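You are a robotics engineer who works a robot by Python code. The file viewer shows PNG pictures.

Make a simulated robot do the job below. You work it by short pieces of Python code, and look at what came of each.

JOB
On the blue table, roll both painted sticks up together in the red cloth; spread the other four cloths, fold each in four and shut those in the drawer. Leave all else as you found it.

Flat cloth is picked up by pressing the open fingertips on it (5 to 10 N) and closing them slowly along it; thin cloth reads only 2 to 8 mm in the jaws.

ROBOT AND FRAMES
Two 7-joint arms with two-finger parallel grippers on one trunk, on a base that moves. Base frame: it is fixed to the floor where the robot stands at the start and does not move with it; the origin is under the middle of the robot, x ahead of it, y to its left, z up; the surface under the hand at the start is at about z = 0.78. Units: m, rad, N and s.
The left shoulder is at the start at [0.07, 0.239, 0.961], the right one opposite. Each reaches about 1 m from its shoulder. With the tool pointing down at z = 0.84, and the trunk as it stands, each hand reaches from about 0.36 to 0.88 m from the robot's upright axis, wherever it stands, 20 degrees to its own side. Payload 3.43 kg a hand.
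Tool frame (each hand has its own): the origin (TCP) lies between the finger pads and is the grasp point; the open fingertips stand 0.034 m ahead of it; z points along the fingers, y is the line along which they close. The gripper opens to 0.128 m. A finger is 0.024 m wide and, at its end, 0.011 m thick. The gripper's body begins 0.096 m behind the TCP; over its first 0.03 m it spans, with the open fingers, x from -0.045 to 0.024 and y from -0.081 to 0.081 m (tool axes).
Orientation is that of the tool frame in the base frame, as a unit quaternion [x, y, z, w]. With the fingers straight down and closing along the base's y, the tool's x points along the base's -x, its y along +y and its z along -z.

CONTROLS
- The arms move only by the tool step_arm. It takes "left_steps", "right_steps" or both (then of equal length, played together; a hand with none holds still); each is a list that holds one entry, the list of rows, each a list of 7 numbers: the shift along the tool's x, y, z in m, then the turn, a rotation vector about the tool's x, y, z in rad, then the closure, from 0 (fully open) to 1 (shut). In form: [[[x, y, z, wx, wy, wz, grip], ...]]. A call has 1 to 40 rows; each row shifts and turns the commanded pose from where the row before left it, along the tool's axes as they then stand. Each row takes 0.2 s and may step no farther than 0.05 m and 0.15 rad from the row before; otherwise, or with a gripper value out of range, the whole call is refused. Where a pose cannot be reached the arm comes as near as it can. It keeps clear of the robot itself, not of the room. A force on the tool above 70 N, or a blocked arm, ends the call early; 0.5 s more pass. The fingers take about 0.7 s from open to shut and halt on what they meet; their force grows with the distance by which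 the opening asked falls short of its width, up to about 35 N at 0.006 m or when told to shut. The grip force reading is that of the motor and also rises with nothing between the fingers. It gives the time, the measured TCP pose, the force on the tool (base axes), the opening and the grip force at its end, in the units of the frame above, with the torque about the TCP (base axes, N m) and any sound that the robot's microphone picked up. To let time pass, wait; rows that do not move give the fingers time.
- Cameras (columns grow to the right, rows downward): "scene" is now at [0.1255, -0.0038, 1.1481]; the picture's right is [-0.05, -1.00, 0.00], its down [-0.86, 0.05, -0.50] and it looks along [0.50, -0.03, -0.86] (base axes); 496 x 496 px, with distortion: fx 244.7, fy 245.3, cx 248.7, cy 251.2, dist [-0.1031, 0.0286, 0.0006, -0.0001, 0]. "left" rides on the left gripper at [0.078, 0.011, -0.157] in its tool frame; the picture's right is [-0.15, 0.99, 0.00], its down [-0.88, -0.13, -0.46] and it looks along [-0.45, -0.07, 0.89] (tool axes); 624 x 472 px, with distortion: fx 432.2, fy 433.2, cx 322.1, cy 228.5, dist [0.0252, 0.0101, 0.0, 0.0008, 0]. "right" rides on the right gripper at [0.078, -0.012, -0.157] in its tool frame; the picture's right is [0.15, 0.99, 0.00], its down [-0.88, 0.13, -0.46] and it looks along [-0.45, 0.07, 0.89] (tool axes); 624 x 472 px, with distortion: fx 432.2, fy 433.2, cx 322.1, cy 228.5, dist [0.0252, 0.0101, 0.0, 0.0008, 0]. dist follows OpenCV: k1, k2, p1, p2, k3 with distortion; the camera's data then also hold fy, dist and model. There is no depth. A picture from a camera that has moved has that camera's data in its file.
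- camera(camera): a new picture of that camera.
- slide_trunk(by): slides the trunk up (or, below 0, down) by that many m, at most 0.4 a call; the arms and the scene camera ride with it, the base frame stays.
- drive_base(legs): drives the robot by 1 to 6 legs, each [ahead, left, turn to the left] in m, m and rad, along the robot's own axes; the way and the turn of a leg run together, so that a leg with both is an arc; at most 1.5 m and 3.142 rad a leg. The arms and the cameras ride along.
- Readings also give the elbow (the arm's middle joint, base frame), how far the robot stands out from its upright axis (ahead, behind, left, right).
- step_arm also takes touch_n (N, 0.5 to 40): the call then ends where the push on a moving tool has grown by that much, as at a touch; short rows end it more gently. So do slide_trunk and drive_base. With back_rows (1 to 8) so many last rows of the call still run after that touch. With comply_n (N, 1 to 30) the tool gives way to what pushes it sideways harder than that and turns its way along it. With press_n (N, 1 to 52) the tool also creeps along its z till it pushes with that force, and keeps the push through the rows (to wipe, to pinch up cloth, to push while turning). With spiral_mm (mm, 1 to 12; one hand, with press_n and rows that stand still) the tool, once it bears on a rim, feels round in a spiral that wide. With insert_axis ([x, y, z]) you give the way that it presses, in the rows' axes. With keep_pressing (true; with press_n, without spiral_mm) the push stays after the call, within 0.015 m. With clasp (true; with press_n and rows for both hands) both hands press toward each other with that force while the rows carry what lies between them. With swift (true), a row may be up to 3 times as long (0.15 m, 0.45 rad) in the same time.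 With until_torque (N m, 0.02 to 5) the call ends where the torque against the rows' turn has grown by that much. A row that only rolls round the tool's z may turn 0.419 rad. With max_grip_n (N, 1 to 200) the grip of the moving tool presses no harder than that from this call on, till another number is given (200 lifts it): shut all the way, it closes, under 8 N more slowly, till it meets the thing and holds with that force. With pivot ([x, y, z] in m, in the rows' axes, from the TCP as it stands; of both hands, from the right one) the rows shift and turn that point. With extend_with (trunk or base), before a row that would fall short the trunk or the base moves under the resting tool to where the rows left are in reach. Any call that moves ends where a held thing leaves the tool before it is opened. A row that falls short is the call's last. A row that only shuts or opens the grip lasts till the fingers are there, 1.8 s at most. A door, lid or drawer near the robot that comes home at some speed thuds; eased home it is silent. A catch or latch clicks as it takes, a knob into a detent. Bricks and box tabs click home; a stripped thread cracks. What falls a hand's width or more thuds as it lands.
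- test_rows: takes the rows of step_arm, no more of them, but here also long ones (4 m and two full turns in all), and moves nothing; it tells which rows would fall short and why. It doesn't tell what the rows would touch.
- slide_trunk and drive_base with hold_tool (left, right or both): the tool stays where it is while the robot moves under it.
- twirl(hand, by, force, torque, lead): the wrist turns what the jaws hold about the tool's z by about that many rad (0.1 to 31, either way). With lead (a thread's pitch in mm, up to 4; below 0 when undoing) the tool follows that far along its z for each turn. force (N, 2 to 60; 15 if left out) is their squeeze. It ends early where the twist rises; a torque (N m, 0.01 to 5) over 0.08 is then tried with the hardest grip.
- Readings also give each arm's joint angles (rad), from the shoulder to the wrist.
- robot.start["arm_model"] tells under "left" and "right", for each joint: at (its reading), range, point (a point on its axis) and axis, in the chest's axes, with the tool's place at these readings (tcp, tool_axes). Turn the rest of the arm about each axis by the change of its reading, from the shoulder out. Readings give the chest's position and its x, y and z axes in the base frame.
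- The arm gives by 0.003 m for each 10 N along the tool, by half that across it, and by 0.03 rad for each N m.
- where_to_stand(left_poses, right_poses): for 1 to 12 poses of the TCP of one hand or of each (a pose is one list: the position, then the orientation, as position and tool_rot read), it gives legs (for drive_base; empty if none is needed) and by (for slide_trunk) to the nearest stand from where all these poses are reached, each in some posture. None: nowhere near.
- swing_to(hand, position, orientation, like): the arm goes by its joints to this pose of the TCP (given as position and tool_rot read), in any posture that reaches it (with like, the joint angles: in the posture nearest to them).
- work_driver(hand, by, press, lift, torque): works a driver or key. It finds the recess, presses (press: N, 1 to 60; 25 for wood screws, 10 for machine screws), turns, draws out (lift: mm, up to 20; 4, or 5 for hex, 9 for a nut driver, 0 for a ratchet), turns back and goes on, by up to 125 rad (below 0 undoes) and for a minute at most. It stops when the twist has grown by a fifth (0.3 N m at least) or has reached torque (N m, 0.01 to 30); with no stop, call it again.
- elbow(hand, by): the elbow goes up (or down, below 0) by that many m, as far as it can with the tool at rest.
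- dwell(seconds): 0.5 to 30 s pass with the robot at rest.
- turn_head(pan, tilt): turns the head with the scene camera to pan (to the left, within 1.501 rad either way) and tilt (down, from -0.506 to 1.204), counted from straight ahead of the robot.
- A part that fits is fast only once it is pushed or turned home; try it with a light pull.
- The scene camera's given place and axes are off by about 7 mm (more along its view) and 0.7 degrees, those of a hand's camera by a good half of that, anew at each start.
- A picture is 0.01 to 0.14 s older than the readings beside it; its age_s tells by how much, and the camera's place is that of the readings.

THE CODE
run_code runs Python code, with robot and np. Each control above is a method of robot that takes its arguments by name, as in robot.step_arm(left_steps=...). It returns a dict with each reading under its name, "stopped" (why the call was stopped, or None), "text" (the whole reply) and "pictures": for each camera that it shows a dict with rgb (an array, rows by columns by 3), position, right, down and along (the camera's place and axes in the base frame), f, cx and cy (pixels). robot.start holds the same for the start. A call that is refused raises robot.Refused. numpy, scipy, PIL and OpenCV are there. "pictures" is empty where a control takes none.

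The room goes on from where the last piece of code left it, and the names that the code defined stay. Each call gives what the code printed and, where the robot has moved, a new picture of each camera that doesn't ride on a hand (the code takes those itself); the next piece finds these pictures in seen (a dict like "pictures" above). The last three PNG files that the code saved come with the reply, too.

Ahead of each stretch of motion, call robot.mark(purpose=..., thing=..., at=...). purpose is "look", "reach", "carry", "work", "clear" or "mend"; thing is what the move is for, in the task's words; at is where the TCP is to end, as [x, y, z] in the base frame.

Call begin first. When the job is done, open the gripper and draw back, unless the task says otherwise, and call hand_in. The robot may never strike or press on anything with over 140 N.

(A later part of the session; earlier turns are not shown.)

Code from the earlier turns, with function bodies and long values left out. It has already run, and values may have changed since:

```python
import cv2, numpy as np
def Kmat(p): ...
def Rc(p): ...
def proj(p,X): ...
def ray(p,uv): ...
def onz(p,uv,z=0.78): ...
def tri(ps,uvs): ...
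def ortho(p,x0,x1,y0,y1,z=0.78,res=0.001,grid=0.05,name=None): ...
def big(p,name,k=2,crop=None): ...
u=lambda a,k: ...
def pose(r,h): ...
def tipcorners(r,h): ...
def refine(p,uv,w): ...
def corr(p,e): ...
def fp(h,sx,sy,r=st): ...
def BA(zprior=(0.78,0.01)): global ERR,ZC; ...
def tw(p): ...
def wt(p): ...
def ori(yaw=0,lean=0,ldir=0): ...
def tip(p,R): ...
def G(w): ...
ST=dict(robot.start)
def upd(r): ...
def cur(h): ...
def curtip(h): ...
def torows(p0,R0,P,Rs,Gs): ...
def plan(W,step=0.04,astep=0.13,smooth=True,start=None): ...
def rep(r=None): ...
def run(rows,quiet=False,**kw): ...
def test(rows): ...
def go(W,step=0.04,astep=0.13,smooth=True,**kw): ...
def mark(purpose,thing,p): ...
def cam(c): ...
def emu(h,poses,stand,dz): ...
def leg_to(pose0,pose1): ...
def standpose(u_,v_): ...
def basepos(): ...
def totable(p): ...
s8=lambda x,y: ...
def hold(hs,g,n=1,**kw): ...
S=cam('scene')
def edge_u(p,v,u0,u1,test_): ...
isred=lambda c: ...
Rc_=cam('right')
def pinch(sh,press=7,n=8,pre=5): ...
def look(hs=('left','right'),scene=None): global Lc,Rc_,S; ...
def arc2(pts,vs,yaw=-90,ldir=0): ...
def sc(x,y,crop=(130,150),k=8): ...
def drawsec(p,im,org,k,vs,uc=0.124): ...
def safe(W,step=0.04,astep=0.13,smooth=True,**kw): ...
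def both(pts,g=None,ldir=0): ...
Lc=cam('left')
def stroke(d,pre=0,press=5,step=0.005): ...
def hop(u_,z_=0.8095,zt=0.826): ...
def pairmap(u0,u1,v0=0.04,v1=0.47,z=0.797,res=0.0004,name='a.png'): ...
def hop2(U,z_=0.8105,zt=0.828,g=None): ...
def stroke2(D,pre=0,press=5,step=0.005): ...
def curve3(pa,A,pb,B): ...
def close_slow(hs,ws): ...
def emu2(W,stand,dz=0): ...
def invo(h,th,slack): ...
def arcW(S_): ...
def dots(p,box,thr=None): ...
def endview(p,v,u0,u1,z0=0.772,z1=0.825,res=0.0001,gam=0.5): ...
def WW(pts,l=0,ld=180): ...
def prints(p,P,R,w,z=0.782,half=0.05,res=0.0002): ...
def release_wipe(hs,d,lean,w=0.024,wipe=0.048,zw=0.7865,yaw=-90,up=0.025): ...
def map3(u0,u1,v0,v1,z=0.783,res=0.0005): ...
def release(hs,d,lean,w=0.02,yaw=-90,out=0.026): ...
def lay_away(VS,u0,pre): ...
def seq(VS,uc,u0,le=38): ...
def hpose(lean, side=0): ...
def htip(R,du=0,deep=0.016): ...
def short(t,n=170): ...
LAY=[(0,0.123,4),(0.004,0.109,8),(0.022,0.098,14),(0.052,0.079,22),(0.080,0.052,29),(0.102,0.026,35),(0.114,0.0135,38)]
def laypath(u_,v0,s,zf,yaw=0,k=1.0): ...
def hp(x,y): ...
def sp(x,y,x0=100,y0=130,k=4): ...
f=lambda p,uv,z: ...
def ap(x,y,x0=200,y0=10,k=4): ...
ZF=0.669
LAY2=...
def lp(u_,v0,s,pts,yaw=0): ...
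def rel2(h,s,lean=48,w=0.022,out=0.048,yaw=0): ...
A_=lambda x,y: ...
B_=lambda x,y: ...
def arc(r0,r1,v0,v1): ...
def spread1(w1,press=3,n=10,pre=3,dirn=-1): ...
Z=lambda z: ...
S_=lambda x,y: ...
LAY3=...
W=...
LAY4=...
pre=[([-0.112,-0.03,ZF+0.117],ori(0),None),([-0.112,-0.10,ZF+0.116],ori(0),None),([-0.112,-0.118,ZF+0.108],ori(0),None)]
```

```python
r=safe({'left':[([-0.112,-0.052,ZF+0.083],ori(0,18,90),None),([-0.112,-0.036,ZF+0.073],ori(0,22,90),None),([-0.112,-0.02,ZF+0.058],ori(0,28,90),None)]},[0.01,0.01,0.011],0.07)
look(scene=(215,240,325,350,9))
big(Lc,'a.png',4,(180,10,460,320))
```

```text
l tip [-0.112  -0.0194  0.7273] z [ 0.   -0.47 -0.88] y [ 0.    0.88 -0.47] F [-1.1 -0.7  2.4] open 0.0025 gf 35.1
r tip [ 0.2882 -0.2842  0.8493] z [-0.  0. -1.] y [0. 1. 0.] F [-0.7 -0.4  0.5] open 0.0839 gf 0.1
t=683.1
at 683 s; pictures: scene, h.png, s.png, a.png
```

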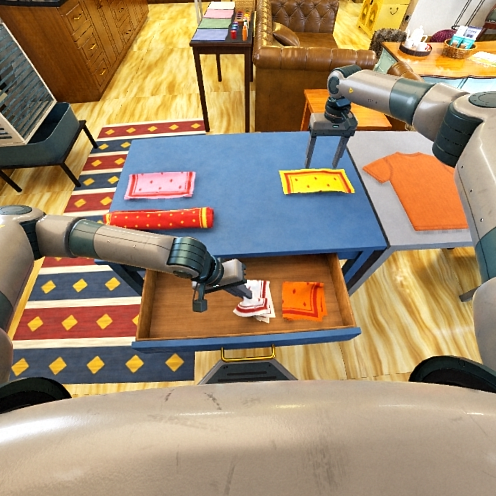

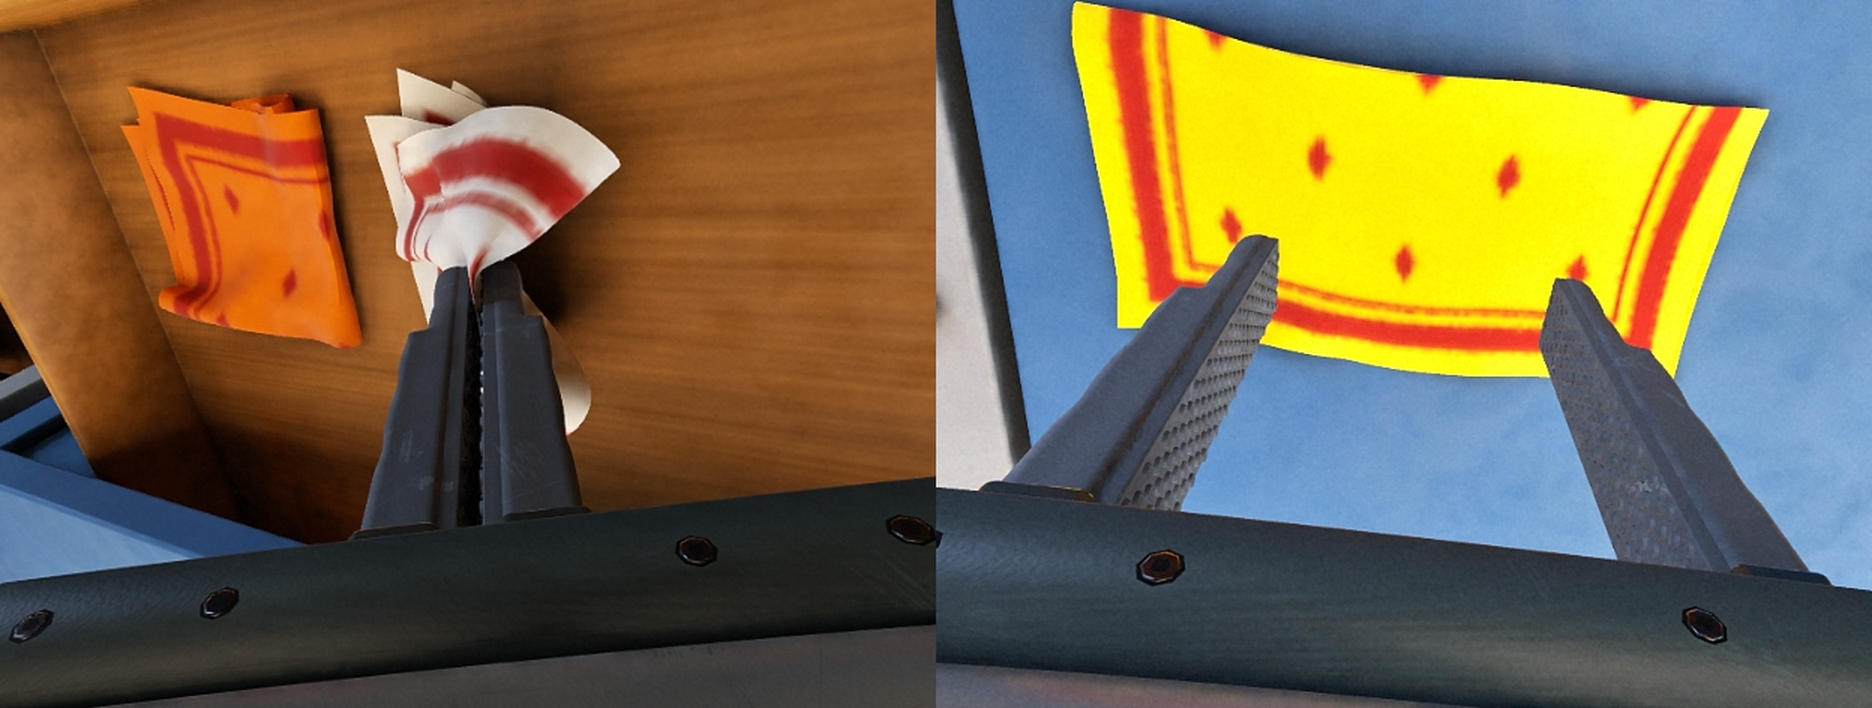

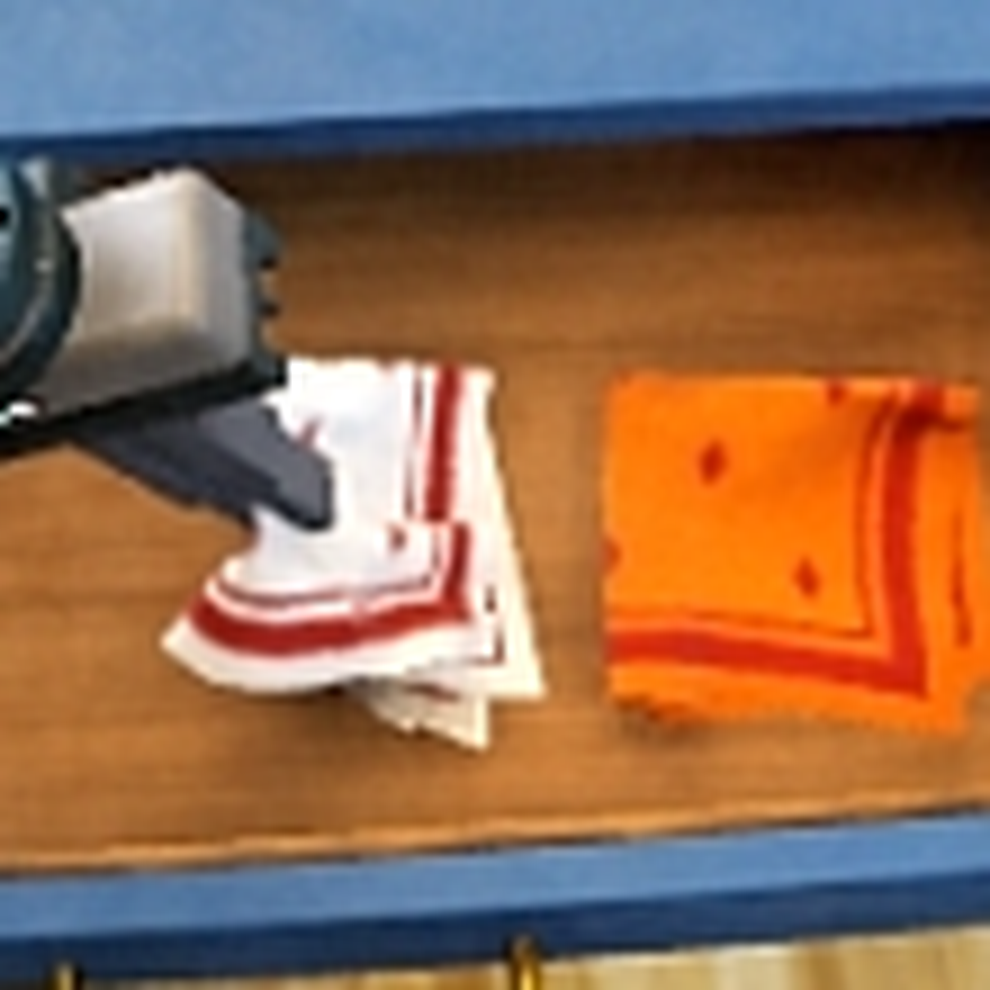

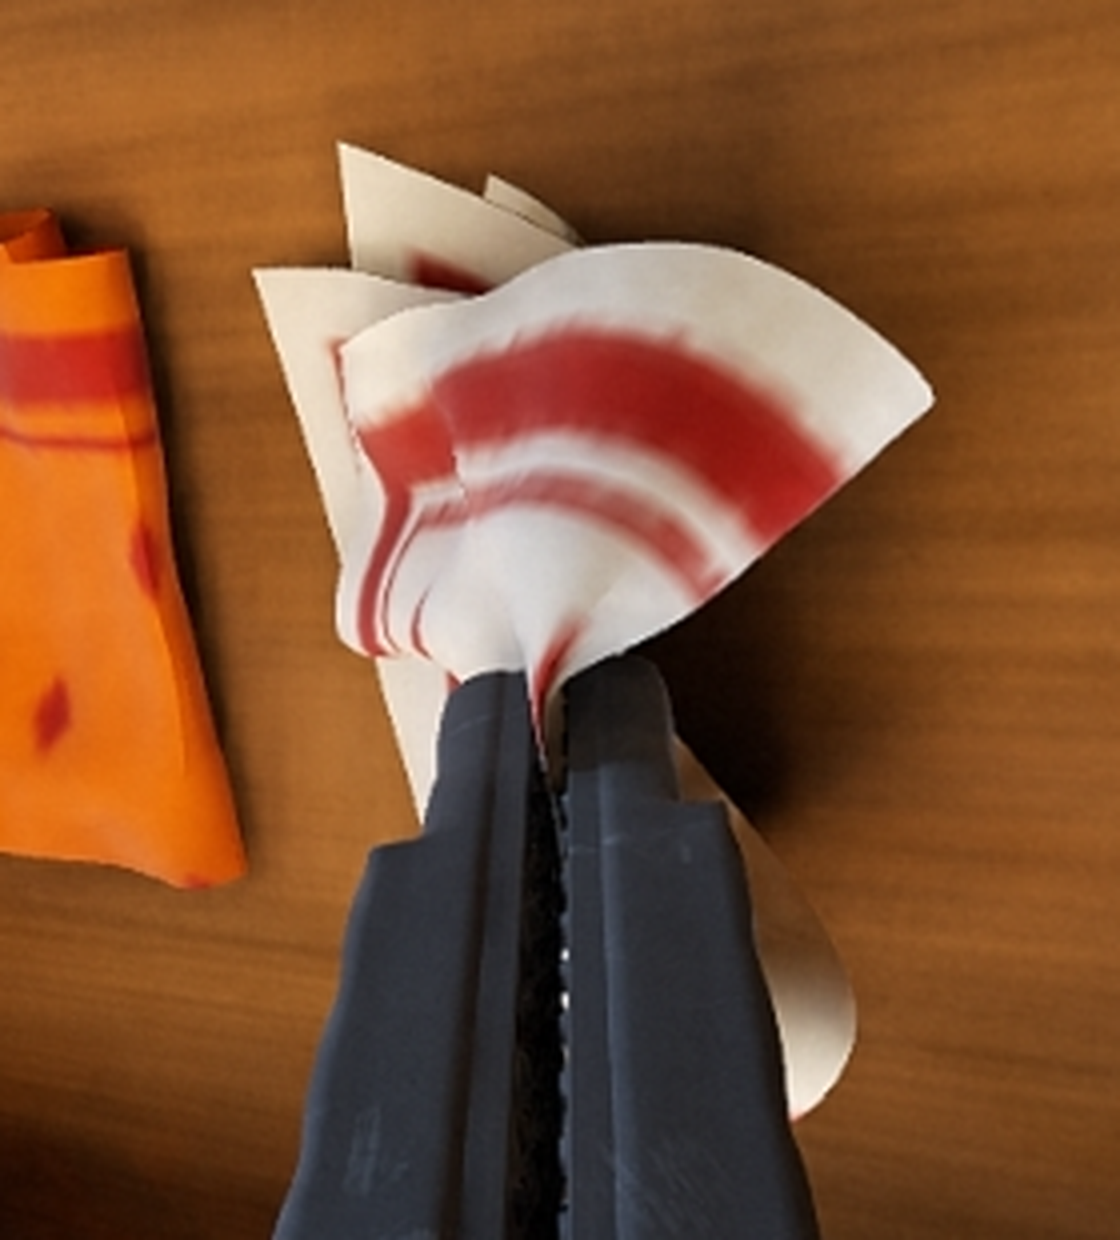

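```python
import inspect
print(LAY,LAY2,LAY3,LAY4)
rep()
look(scene=(120,200,400,440,4))
```

```text
[(0, 0.123, 4), (0.004, 0.109, 8), (0.022, 0.098, 14), (0.052, 0.079, 22), (0.08, 0.052, 29), (0.102, 0.026, 35), (0.114, 0.0135, 38)] [(0.003, 0.093, 4), (0.014, 0.082, 9), (0.032, 0.072, 16), (0.052, 0.058, 25), (0.072, 0.039, 35), (0.087, 0.023, 43), (0.096, 0.016, 48)] [(0.003, 0.098, 4), (0.015, 0.087, 9), (0.036, 0.076, 16), (0.058, 0.06, 25), (0.078, 0.04, 35), (0.093, 0.023, 43), (0.102, 0.016, 48)] [(0.003, 0.097, 4), (0.014, 0.086, 9), (0.034, 0.075, 16), (0.055, 0.06, 25), (0.075, 0.04, 35), (0.09, 0.023, 43), (0.099, 0.016, 48)]
l tip [-0.112  -0.0194  0.7273] z [ 0.   -0.47 -0.88] y [ 0.    0.88 -0.47] F [-1.1 -0.7  2.4] open 0.0025 gf 35.1
r tip [ 0.2882 -0.2842  0.8493] z [-0.  0. -1.] y [0. 1. 0.] F [-0.7 -0.4  0.5] open 0.0839 gf 0.1
at 683 s; pictures: h.png, s.png
```

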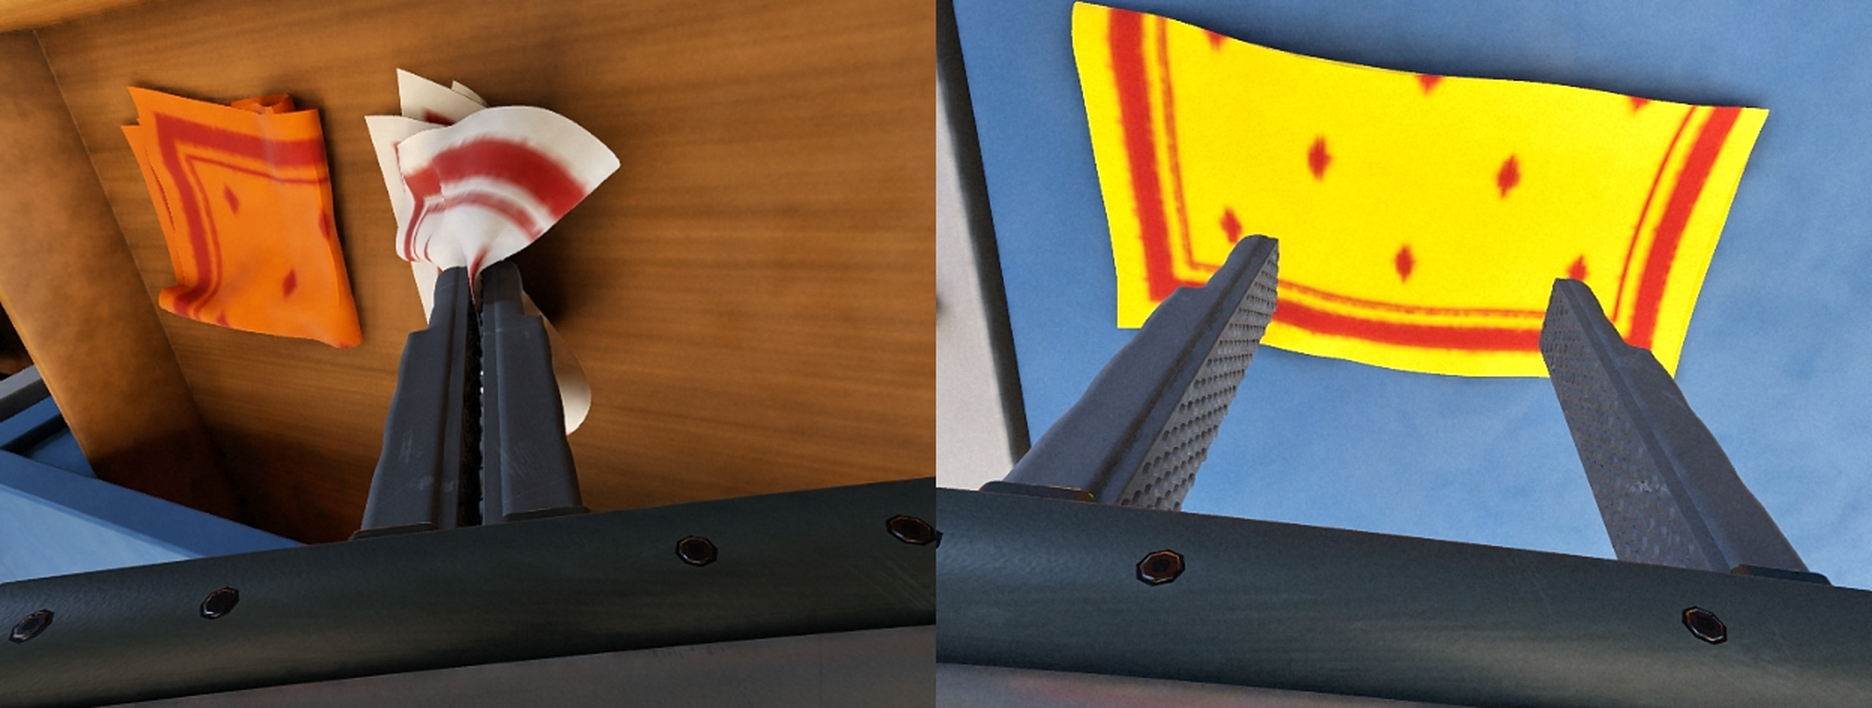

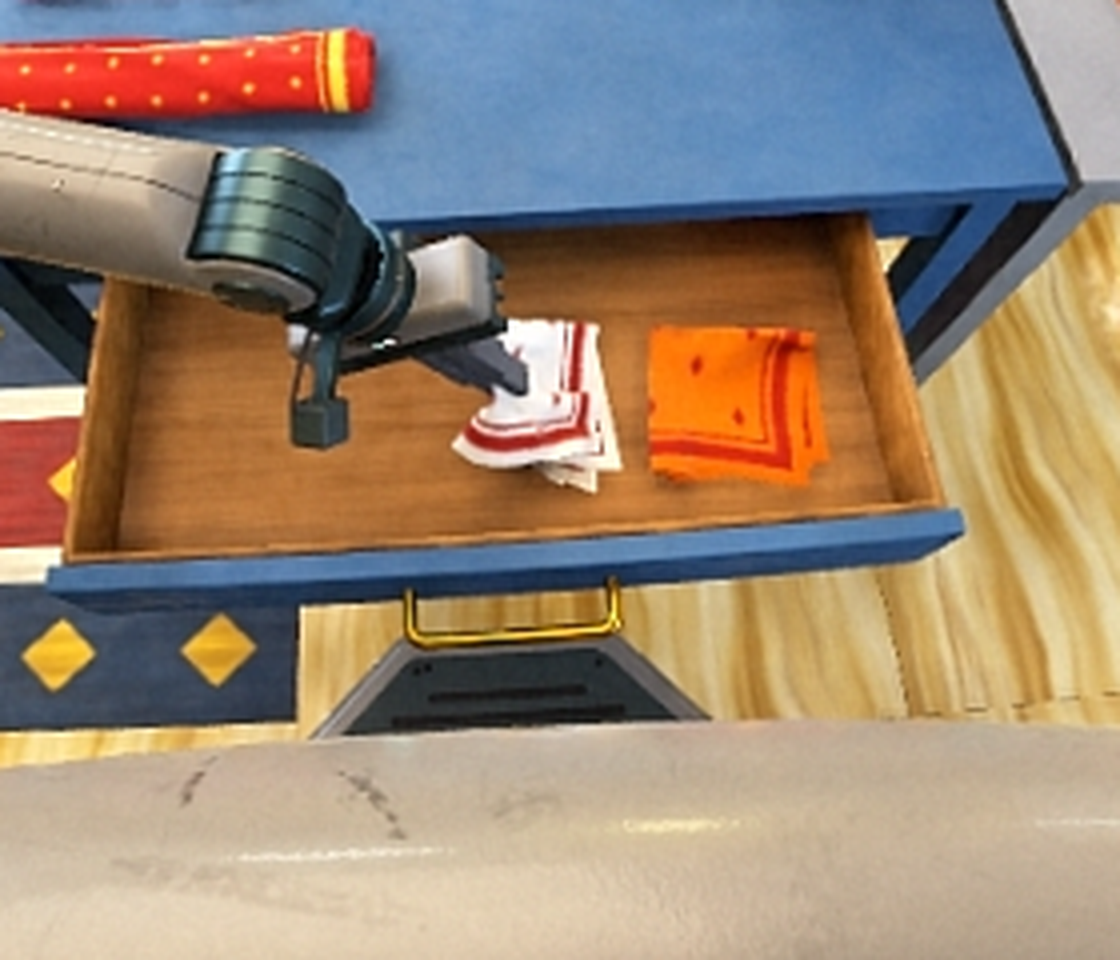

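```python
mark('carry','white cloth into the drawer',(-0.112,0.022,ZF+0.016))
W={'left':[((-0.112,-0.001,ZF+0.039),ori(0,36,90),None),((-0.112,0.013,ZF+0.023),ori(0,43,90),None),((-0.112,0.022,ZF+0.016),ori(0,48,90),None)]}
r=safe(W,0.012,0.07)
look(scene=(170,250,350,370,6))
```

```text
l tip [-0.1121  0.0229  0.6849] z [-0.01 -0.74 -0.67] y [-0.    0.67 -0.74] F [-1.4 -1.   4. ] open 0.0025 gf 34.9
r tip [ 0.2882 -0.2838  0.8492] z [-0.  0. -1.] y [0. 1. 0.] F [-0.7 -0.8  0.6] open 0.0839 gf 0.1
t=685.5
at 686 s; pictures: scene, h.png, s.png
```

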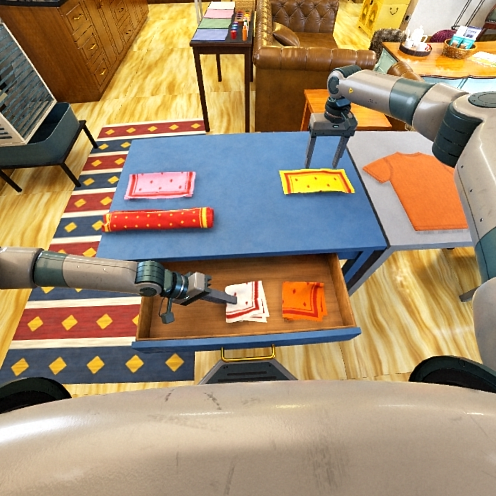

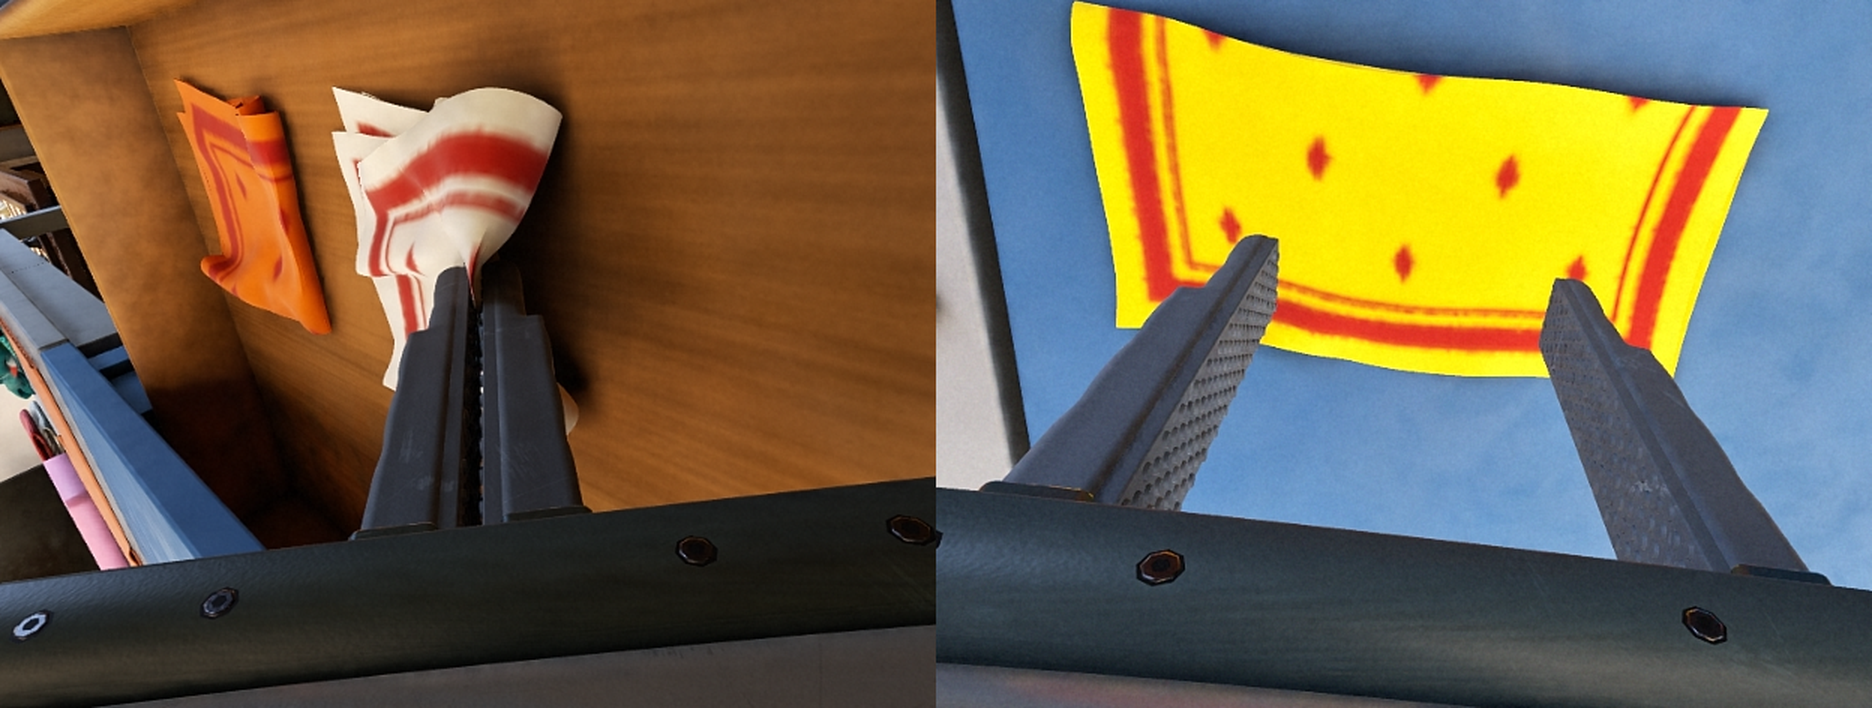

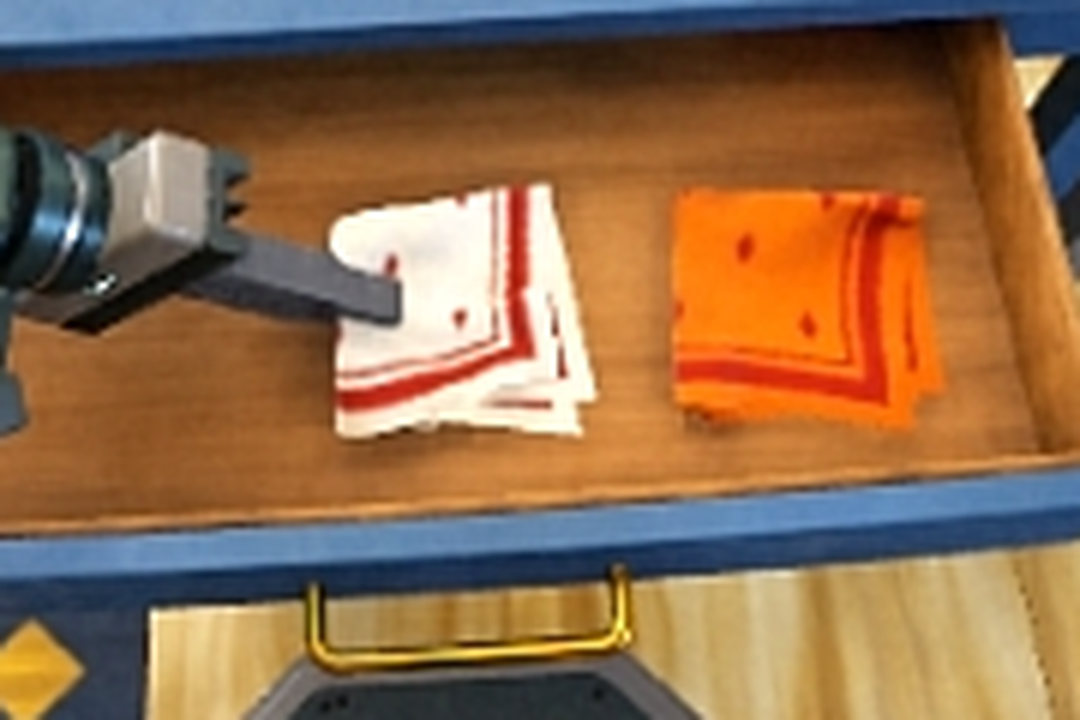

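```python
Wr,st=rel2('left',1)
mark('clear','white cloth',Wr[-1][0])
r=safe({'left':Wr},st,0.09)
look(scene=(170,250,350,370,6))
```

```text
l tip [-0.1133  0.0754  0.7271] z [ 0.01 -0.5  -0.86] y [-0.    0.86 -0.5 ] F [-1.  -0.3  2.1] open 0.0212 gf 0.1
r tip [ 0.2882 -0.2838  0.8493] z [-0.  0. -1.] y [0. 1. 0.] F [-0.7 -0.4  0.4] open 0.0839 gf 0.2
t=688.4
at 688 s; pictures: scene, h.png, s.png
```

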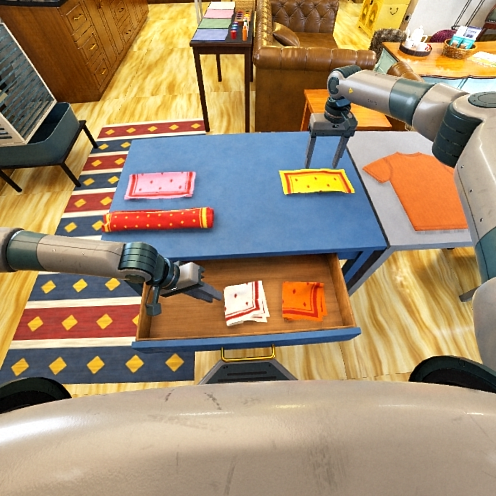

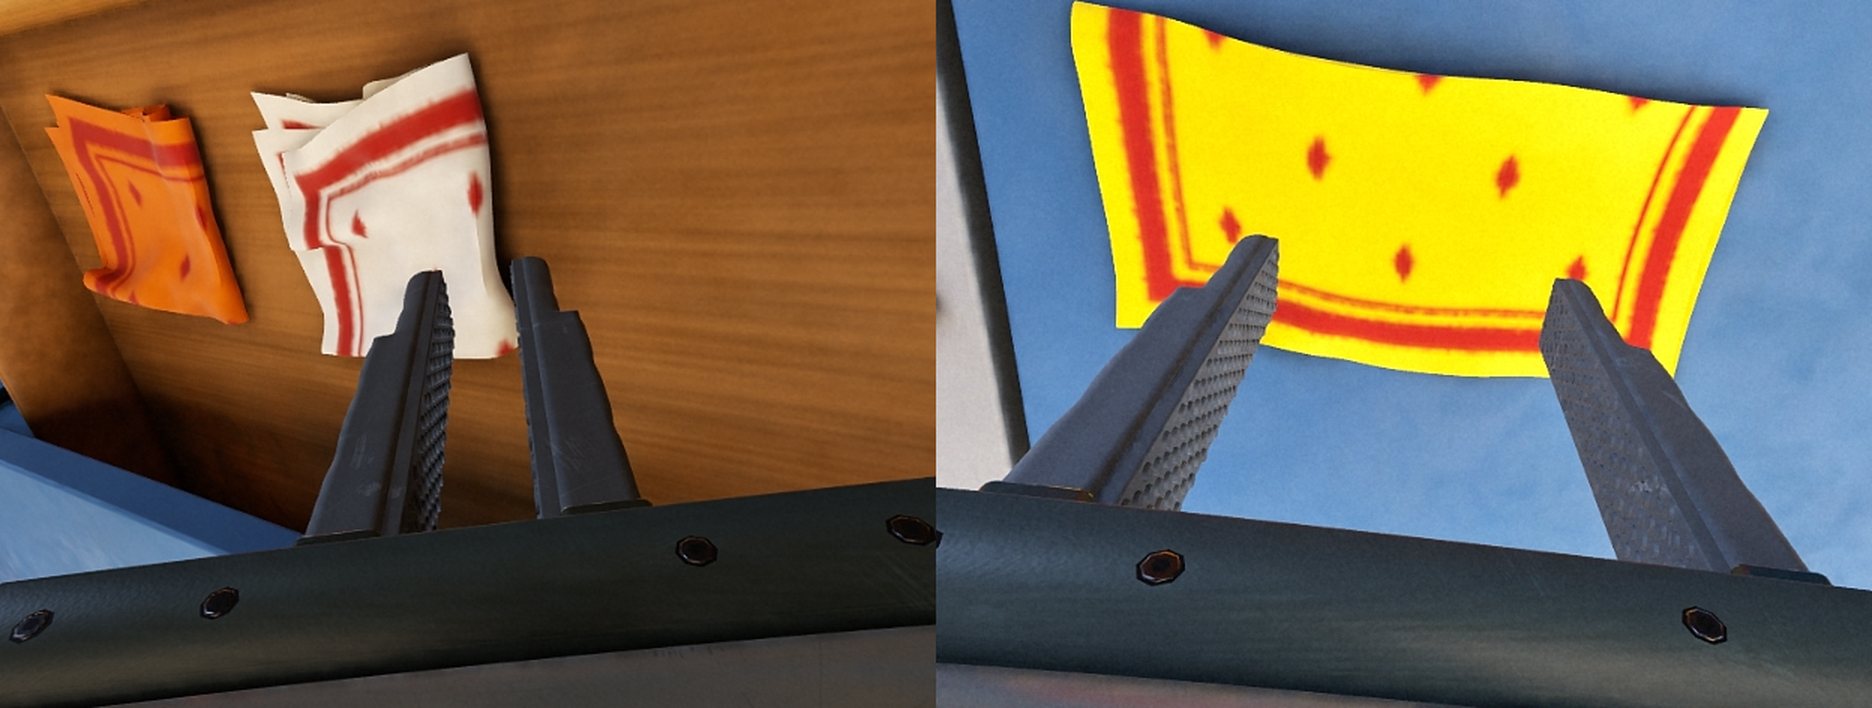

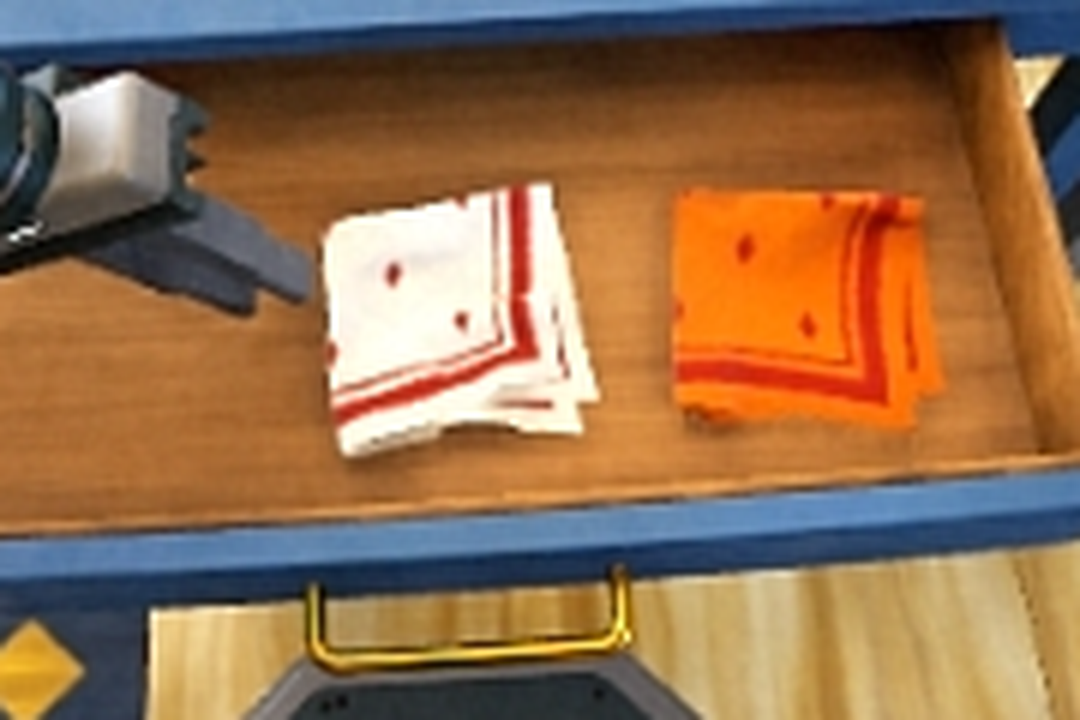

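```python
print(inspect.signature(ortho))
ortho(Lc,-0.23,0.0,-0.30,0.12,ZF+0.004,0.0004,0.02,'o1.png')
ortho(S,-0.28,0.42,-0.48,0.48,0.7825,0.0006,0.05,'o2.png')
ortho(Rc_,0.18,0.40,-0.44,-0.12,0.7825,0.0003,0.02,'o3.png')
```

```text
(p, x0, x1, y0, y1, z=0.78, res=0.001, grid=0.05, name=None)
at 688 s; pictures: o1.png, o2.png, o3.png
```

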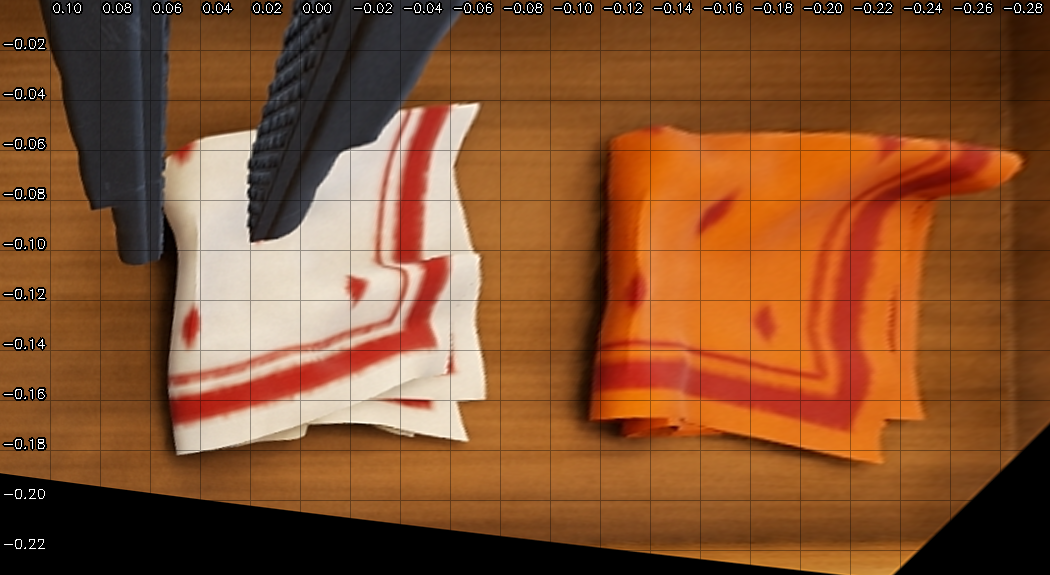

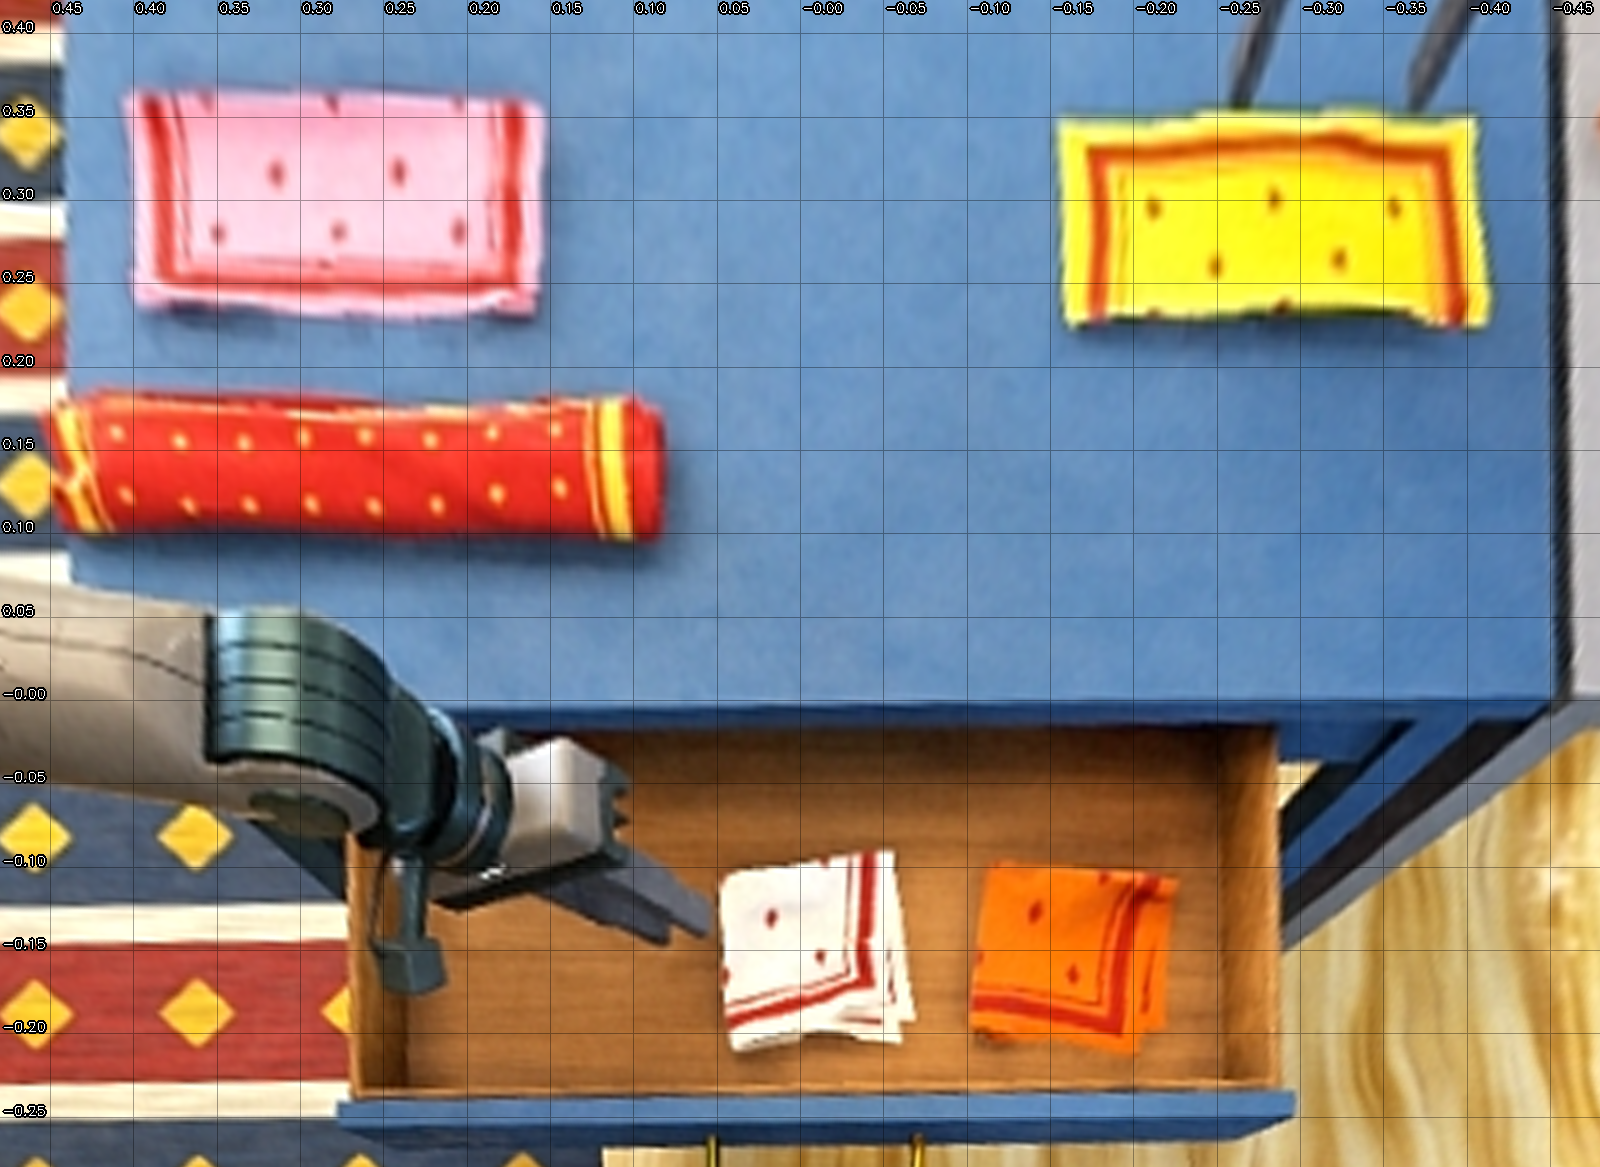

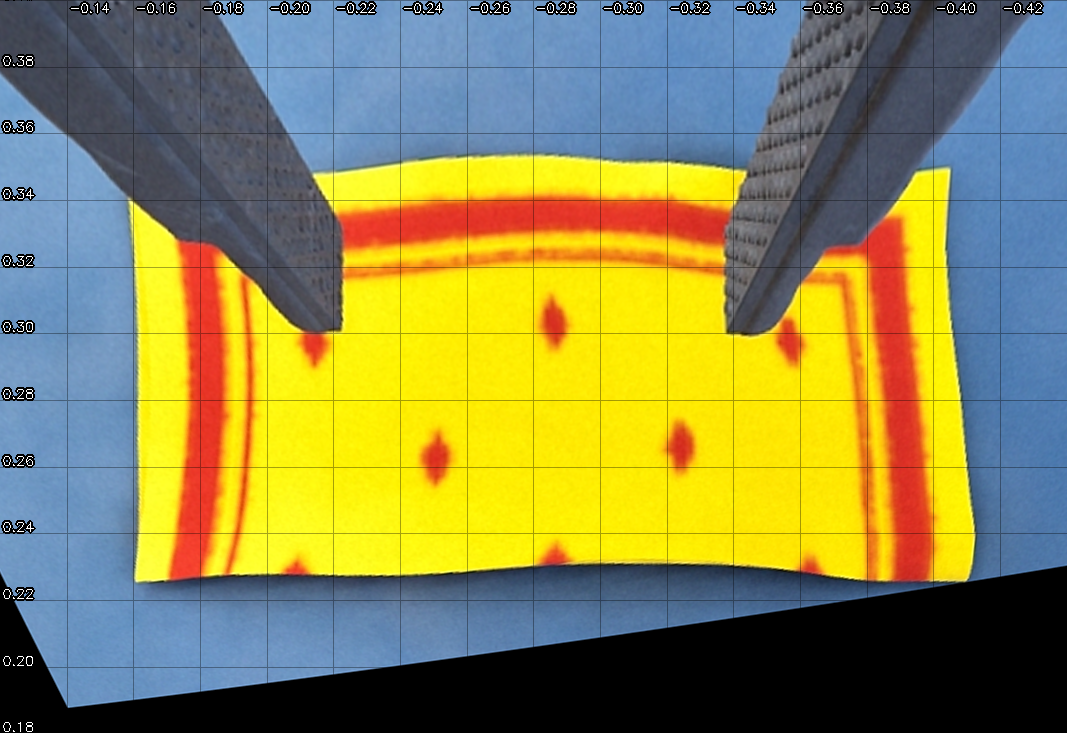

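```python
g=G(0.085)
W={'left':[((-0.112,0.095,0.80),ori(0,15,90),G(0.03)),((-0.06,0.135,0.865),ori(0,5,90),G(0.05)),((0.17,0.24,0.875),ori(0),g),((0.26,0.27,0.865),ori(0),g),((0.295,0.278,0.85),ori(0),g)],
   'right':[((0.2885,-0.284,0.843),ori(0),g),((0.289,-0.2842,0.835),ori(0),g),((0.29,-0.2845,0.808),ori(0),g),((0.29,-0.2845,0.795),ori(0),g),((0.29,-0.2845,0.7845),ori(0),g)]}
print(test(plan(W,0.04,0.12)))
# reach of the planned lays
for h,v0 in (('right',0.185),('left',0.262),('right',0.262)):
    pts=[(np.array([0.0,0.1 if h=='right' else 0.27,0.93]),ori(0),None),(np.array([-0.112,v0,0.85]),ori(0),None)]+lp(-0.112,v0,-1,LAY4)
    rows=plan({h:pts},0.3,0.5,smooth=False) if False else None
    try: print(h,v0,emu2({h:pts},(-0.494,-0.003),0))
    except Exception as e: print('emu',e)
```

```text
every row is in reach
right 0.185 right hand would fall short: row 2, 3, 4, 5, 6, 7, 8, 9 (row 2: the arm would meet the other arm; short by 0.078 m and 0.0 rad; another posture of the arm reaches the last pose; with extend_with the robot looks for a place from which the rows are in reach)
left 0.262 every row is in reach
right 0.262 right hand would fall short: row 2, 3, 4, 5, 6, 7, 8, 9 (row 2: the arm would meet the other arm; short by 0.104 m and 0.0 rad; another posture of the arm reaches the last pose; with extend_with the robot looks for a place from which the rows are in reach)
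at 688 s; pictures: scene
```

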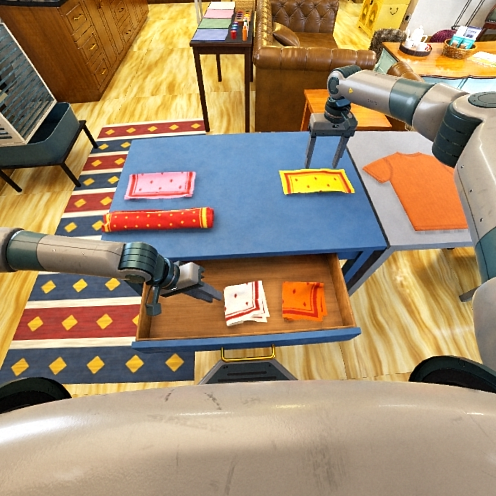

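```python
mark('reach','yellow cloth and pink cloth',(0.29,-0.2845,0.7845))
r=safe(W,0.04,0.12)
look()
for h,v0 in (('right',0.185),('right',0.262)):
    pts=[(np.array([0.29,-0.28,0.9]),ori(0),None),(np.array([0.0,0.0,0.90]),ori(0),None),(np.array([-0.112,v0,0.85]),ori(0),None)]+lp(-0.112,v0,-1,LAY4)
    print(h,v0,emu2({h:pts},(-0.494,-0.003),0))
ortho(Lc,0.19,0.40,0.12,0.44,0.7825,0.0003,0.02,'o3.png')
```

```text
l tip [0.2968 0.2763 0.8481] z [-0. -0. -1.] y [ 0.  1. -0.] F [0.1 0.2 0.2] open 0.0851 gf 0.0
r tip [ 0.2899 -0.2858  0.7847] z [-0.   -0.01 -1.  ] y [ 0.    1.   -0.01] F [ 0.4 -0.7  0.1] open 0.0839 gf 0.1
t=693.1
right 0.185 every row is in reach
right 0.262 every row is in reach
at 693 s; pictures: scene, h.png, o3.png
```

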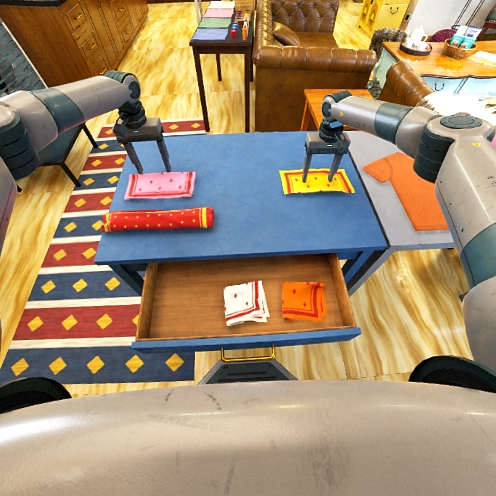

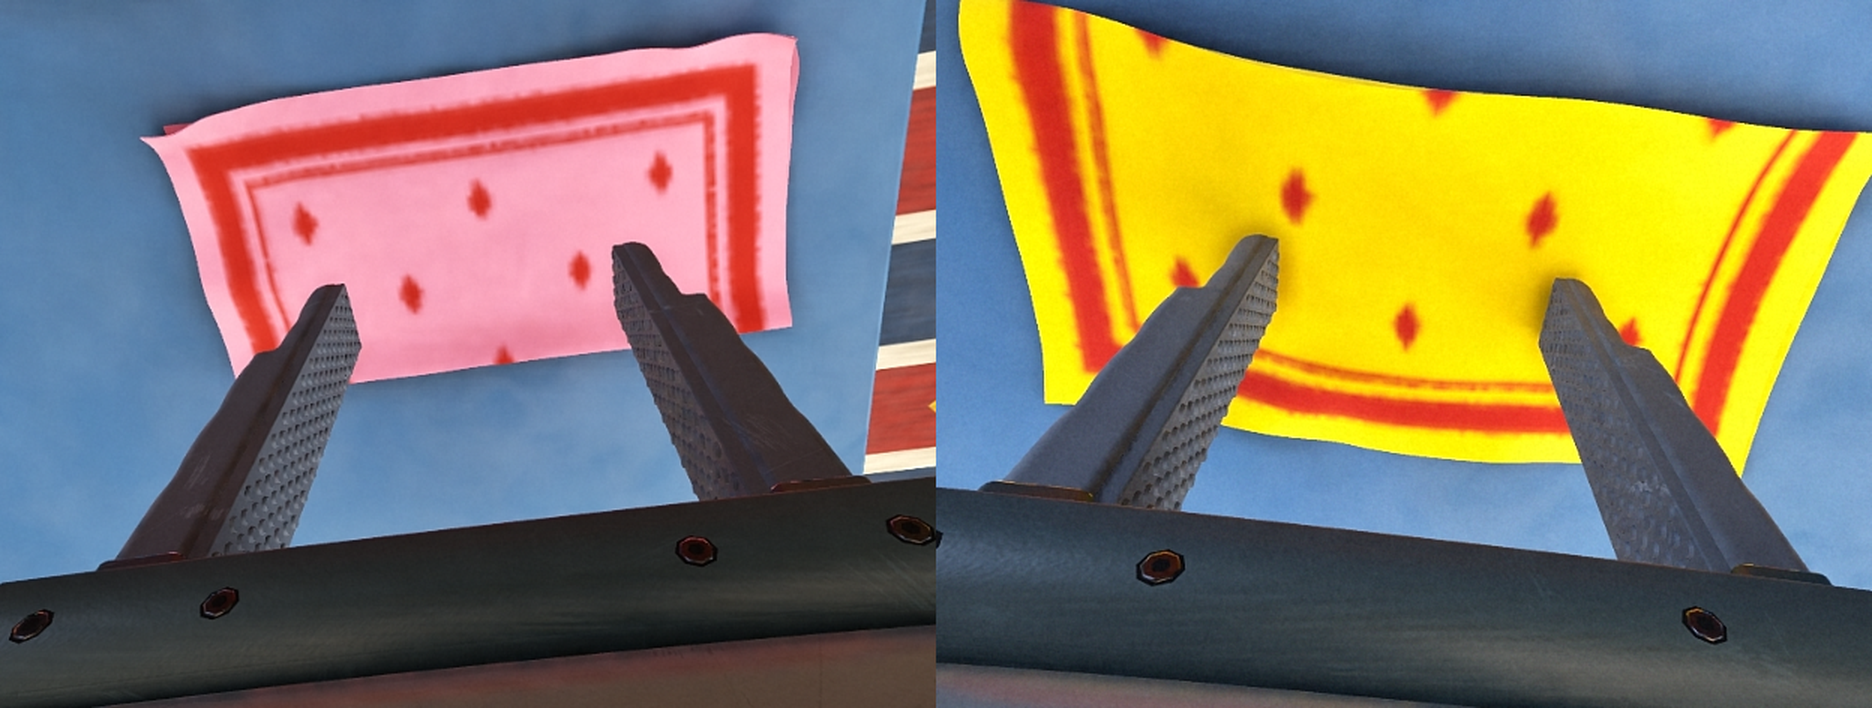

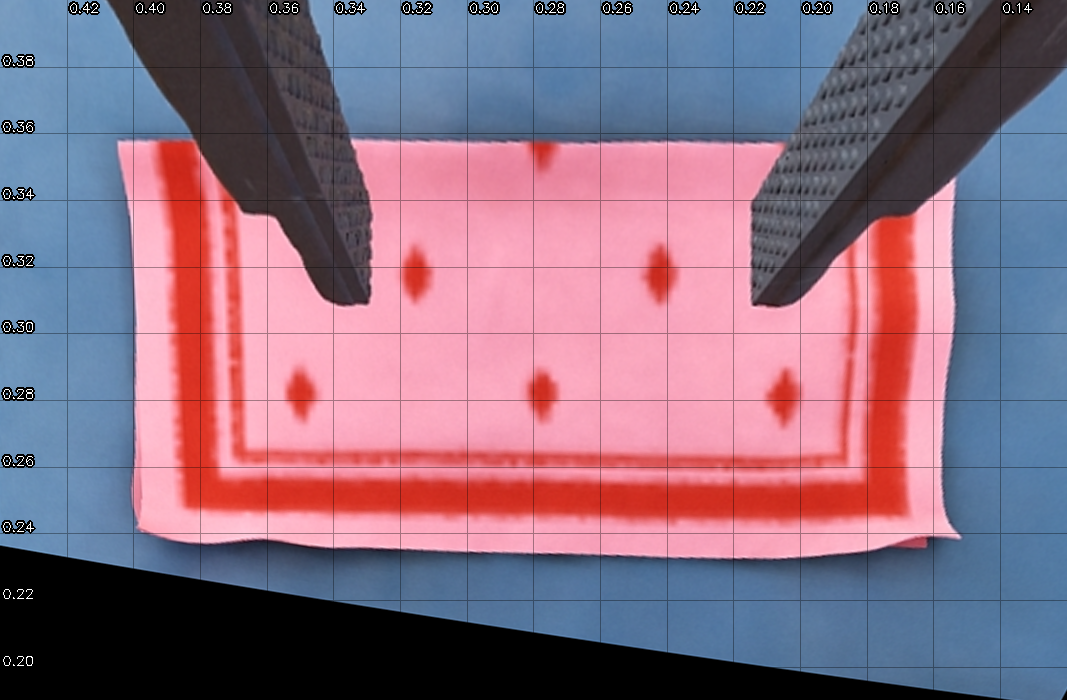

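```python
mark('work','yellow cloth (pinch the middle for the second fold)',curtip('right'))
r=pinch({'right':[0,0,0]},pre=4,n=15,press=10)
if ST['right_opening']>0.004:
    r=run({'right':[[0]*6+[G(0.013)],[0]*6+[1.0],[0]*6+[1.0]]},max_grip_n=200);rep(r)
look(scene=(265,140,375,215,9))
```

```text
t=705.1 right joints allow a turn about the tool's z of: [5.76, -0.175]
l tip [0.2962 0.2766 0.8486] z [-0. -0. -1.] y [ 0.  1. -0.] F [-0.1 -0.3  0.3] open 0.0851 gf 0.1
r tip [ 0.2906 -0.2857  0.7816] z [ 0.  0. -1.] y [0. 1. 0.] F [ 0.1 -1.7 10.4] open 0.0083 gf 16.0
  t=707.5 right joints allow a turn about the tool's z of: [5.76, -0.175]
l tip [0.2967 0.2764 0.8482] z [-0. -0. -1.] y [ 0.  1. -0.] F [-0.2  0.   0.5] open 0.0851 gf 0.0
r tip [ 0.2911 -0.2853  0.7819] z [-0.  0. -1.] y [0. 1. 0.] F [-0.  -0.4  1. ] open 0.0025 gf 35.1
at 708 s; pictures: scene, h.png, s.png
```

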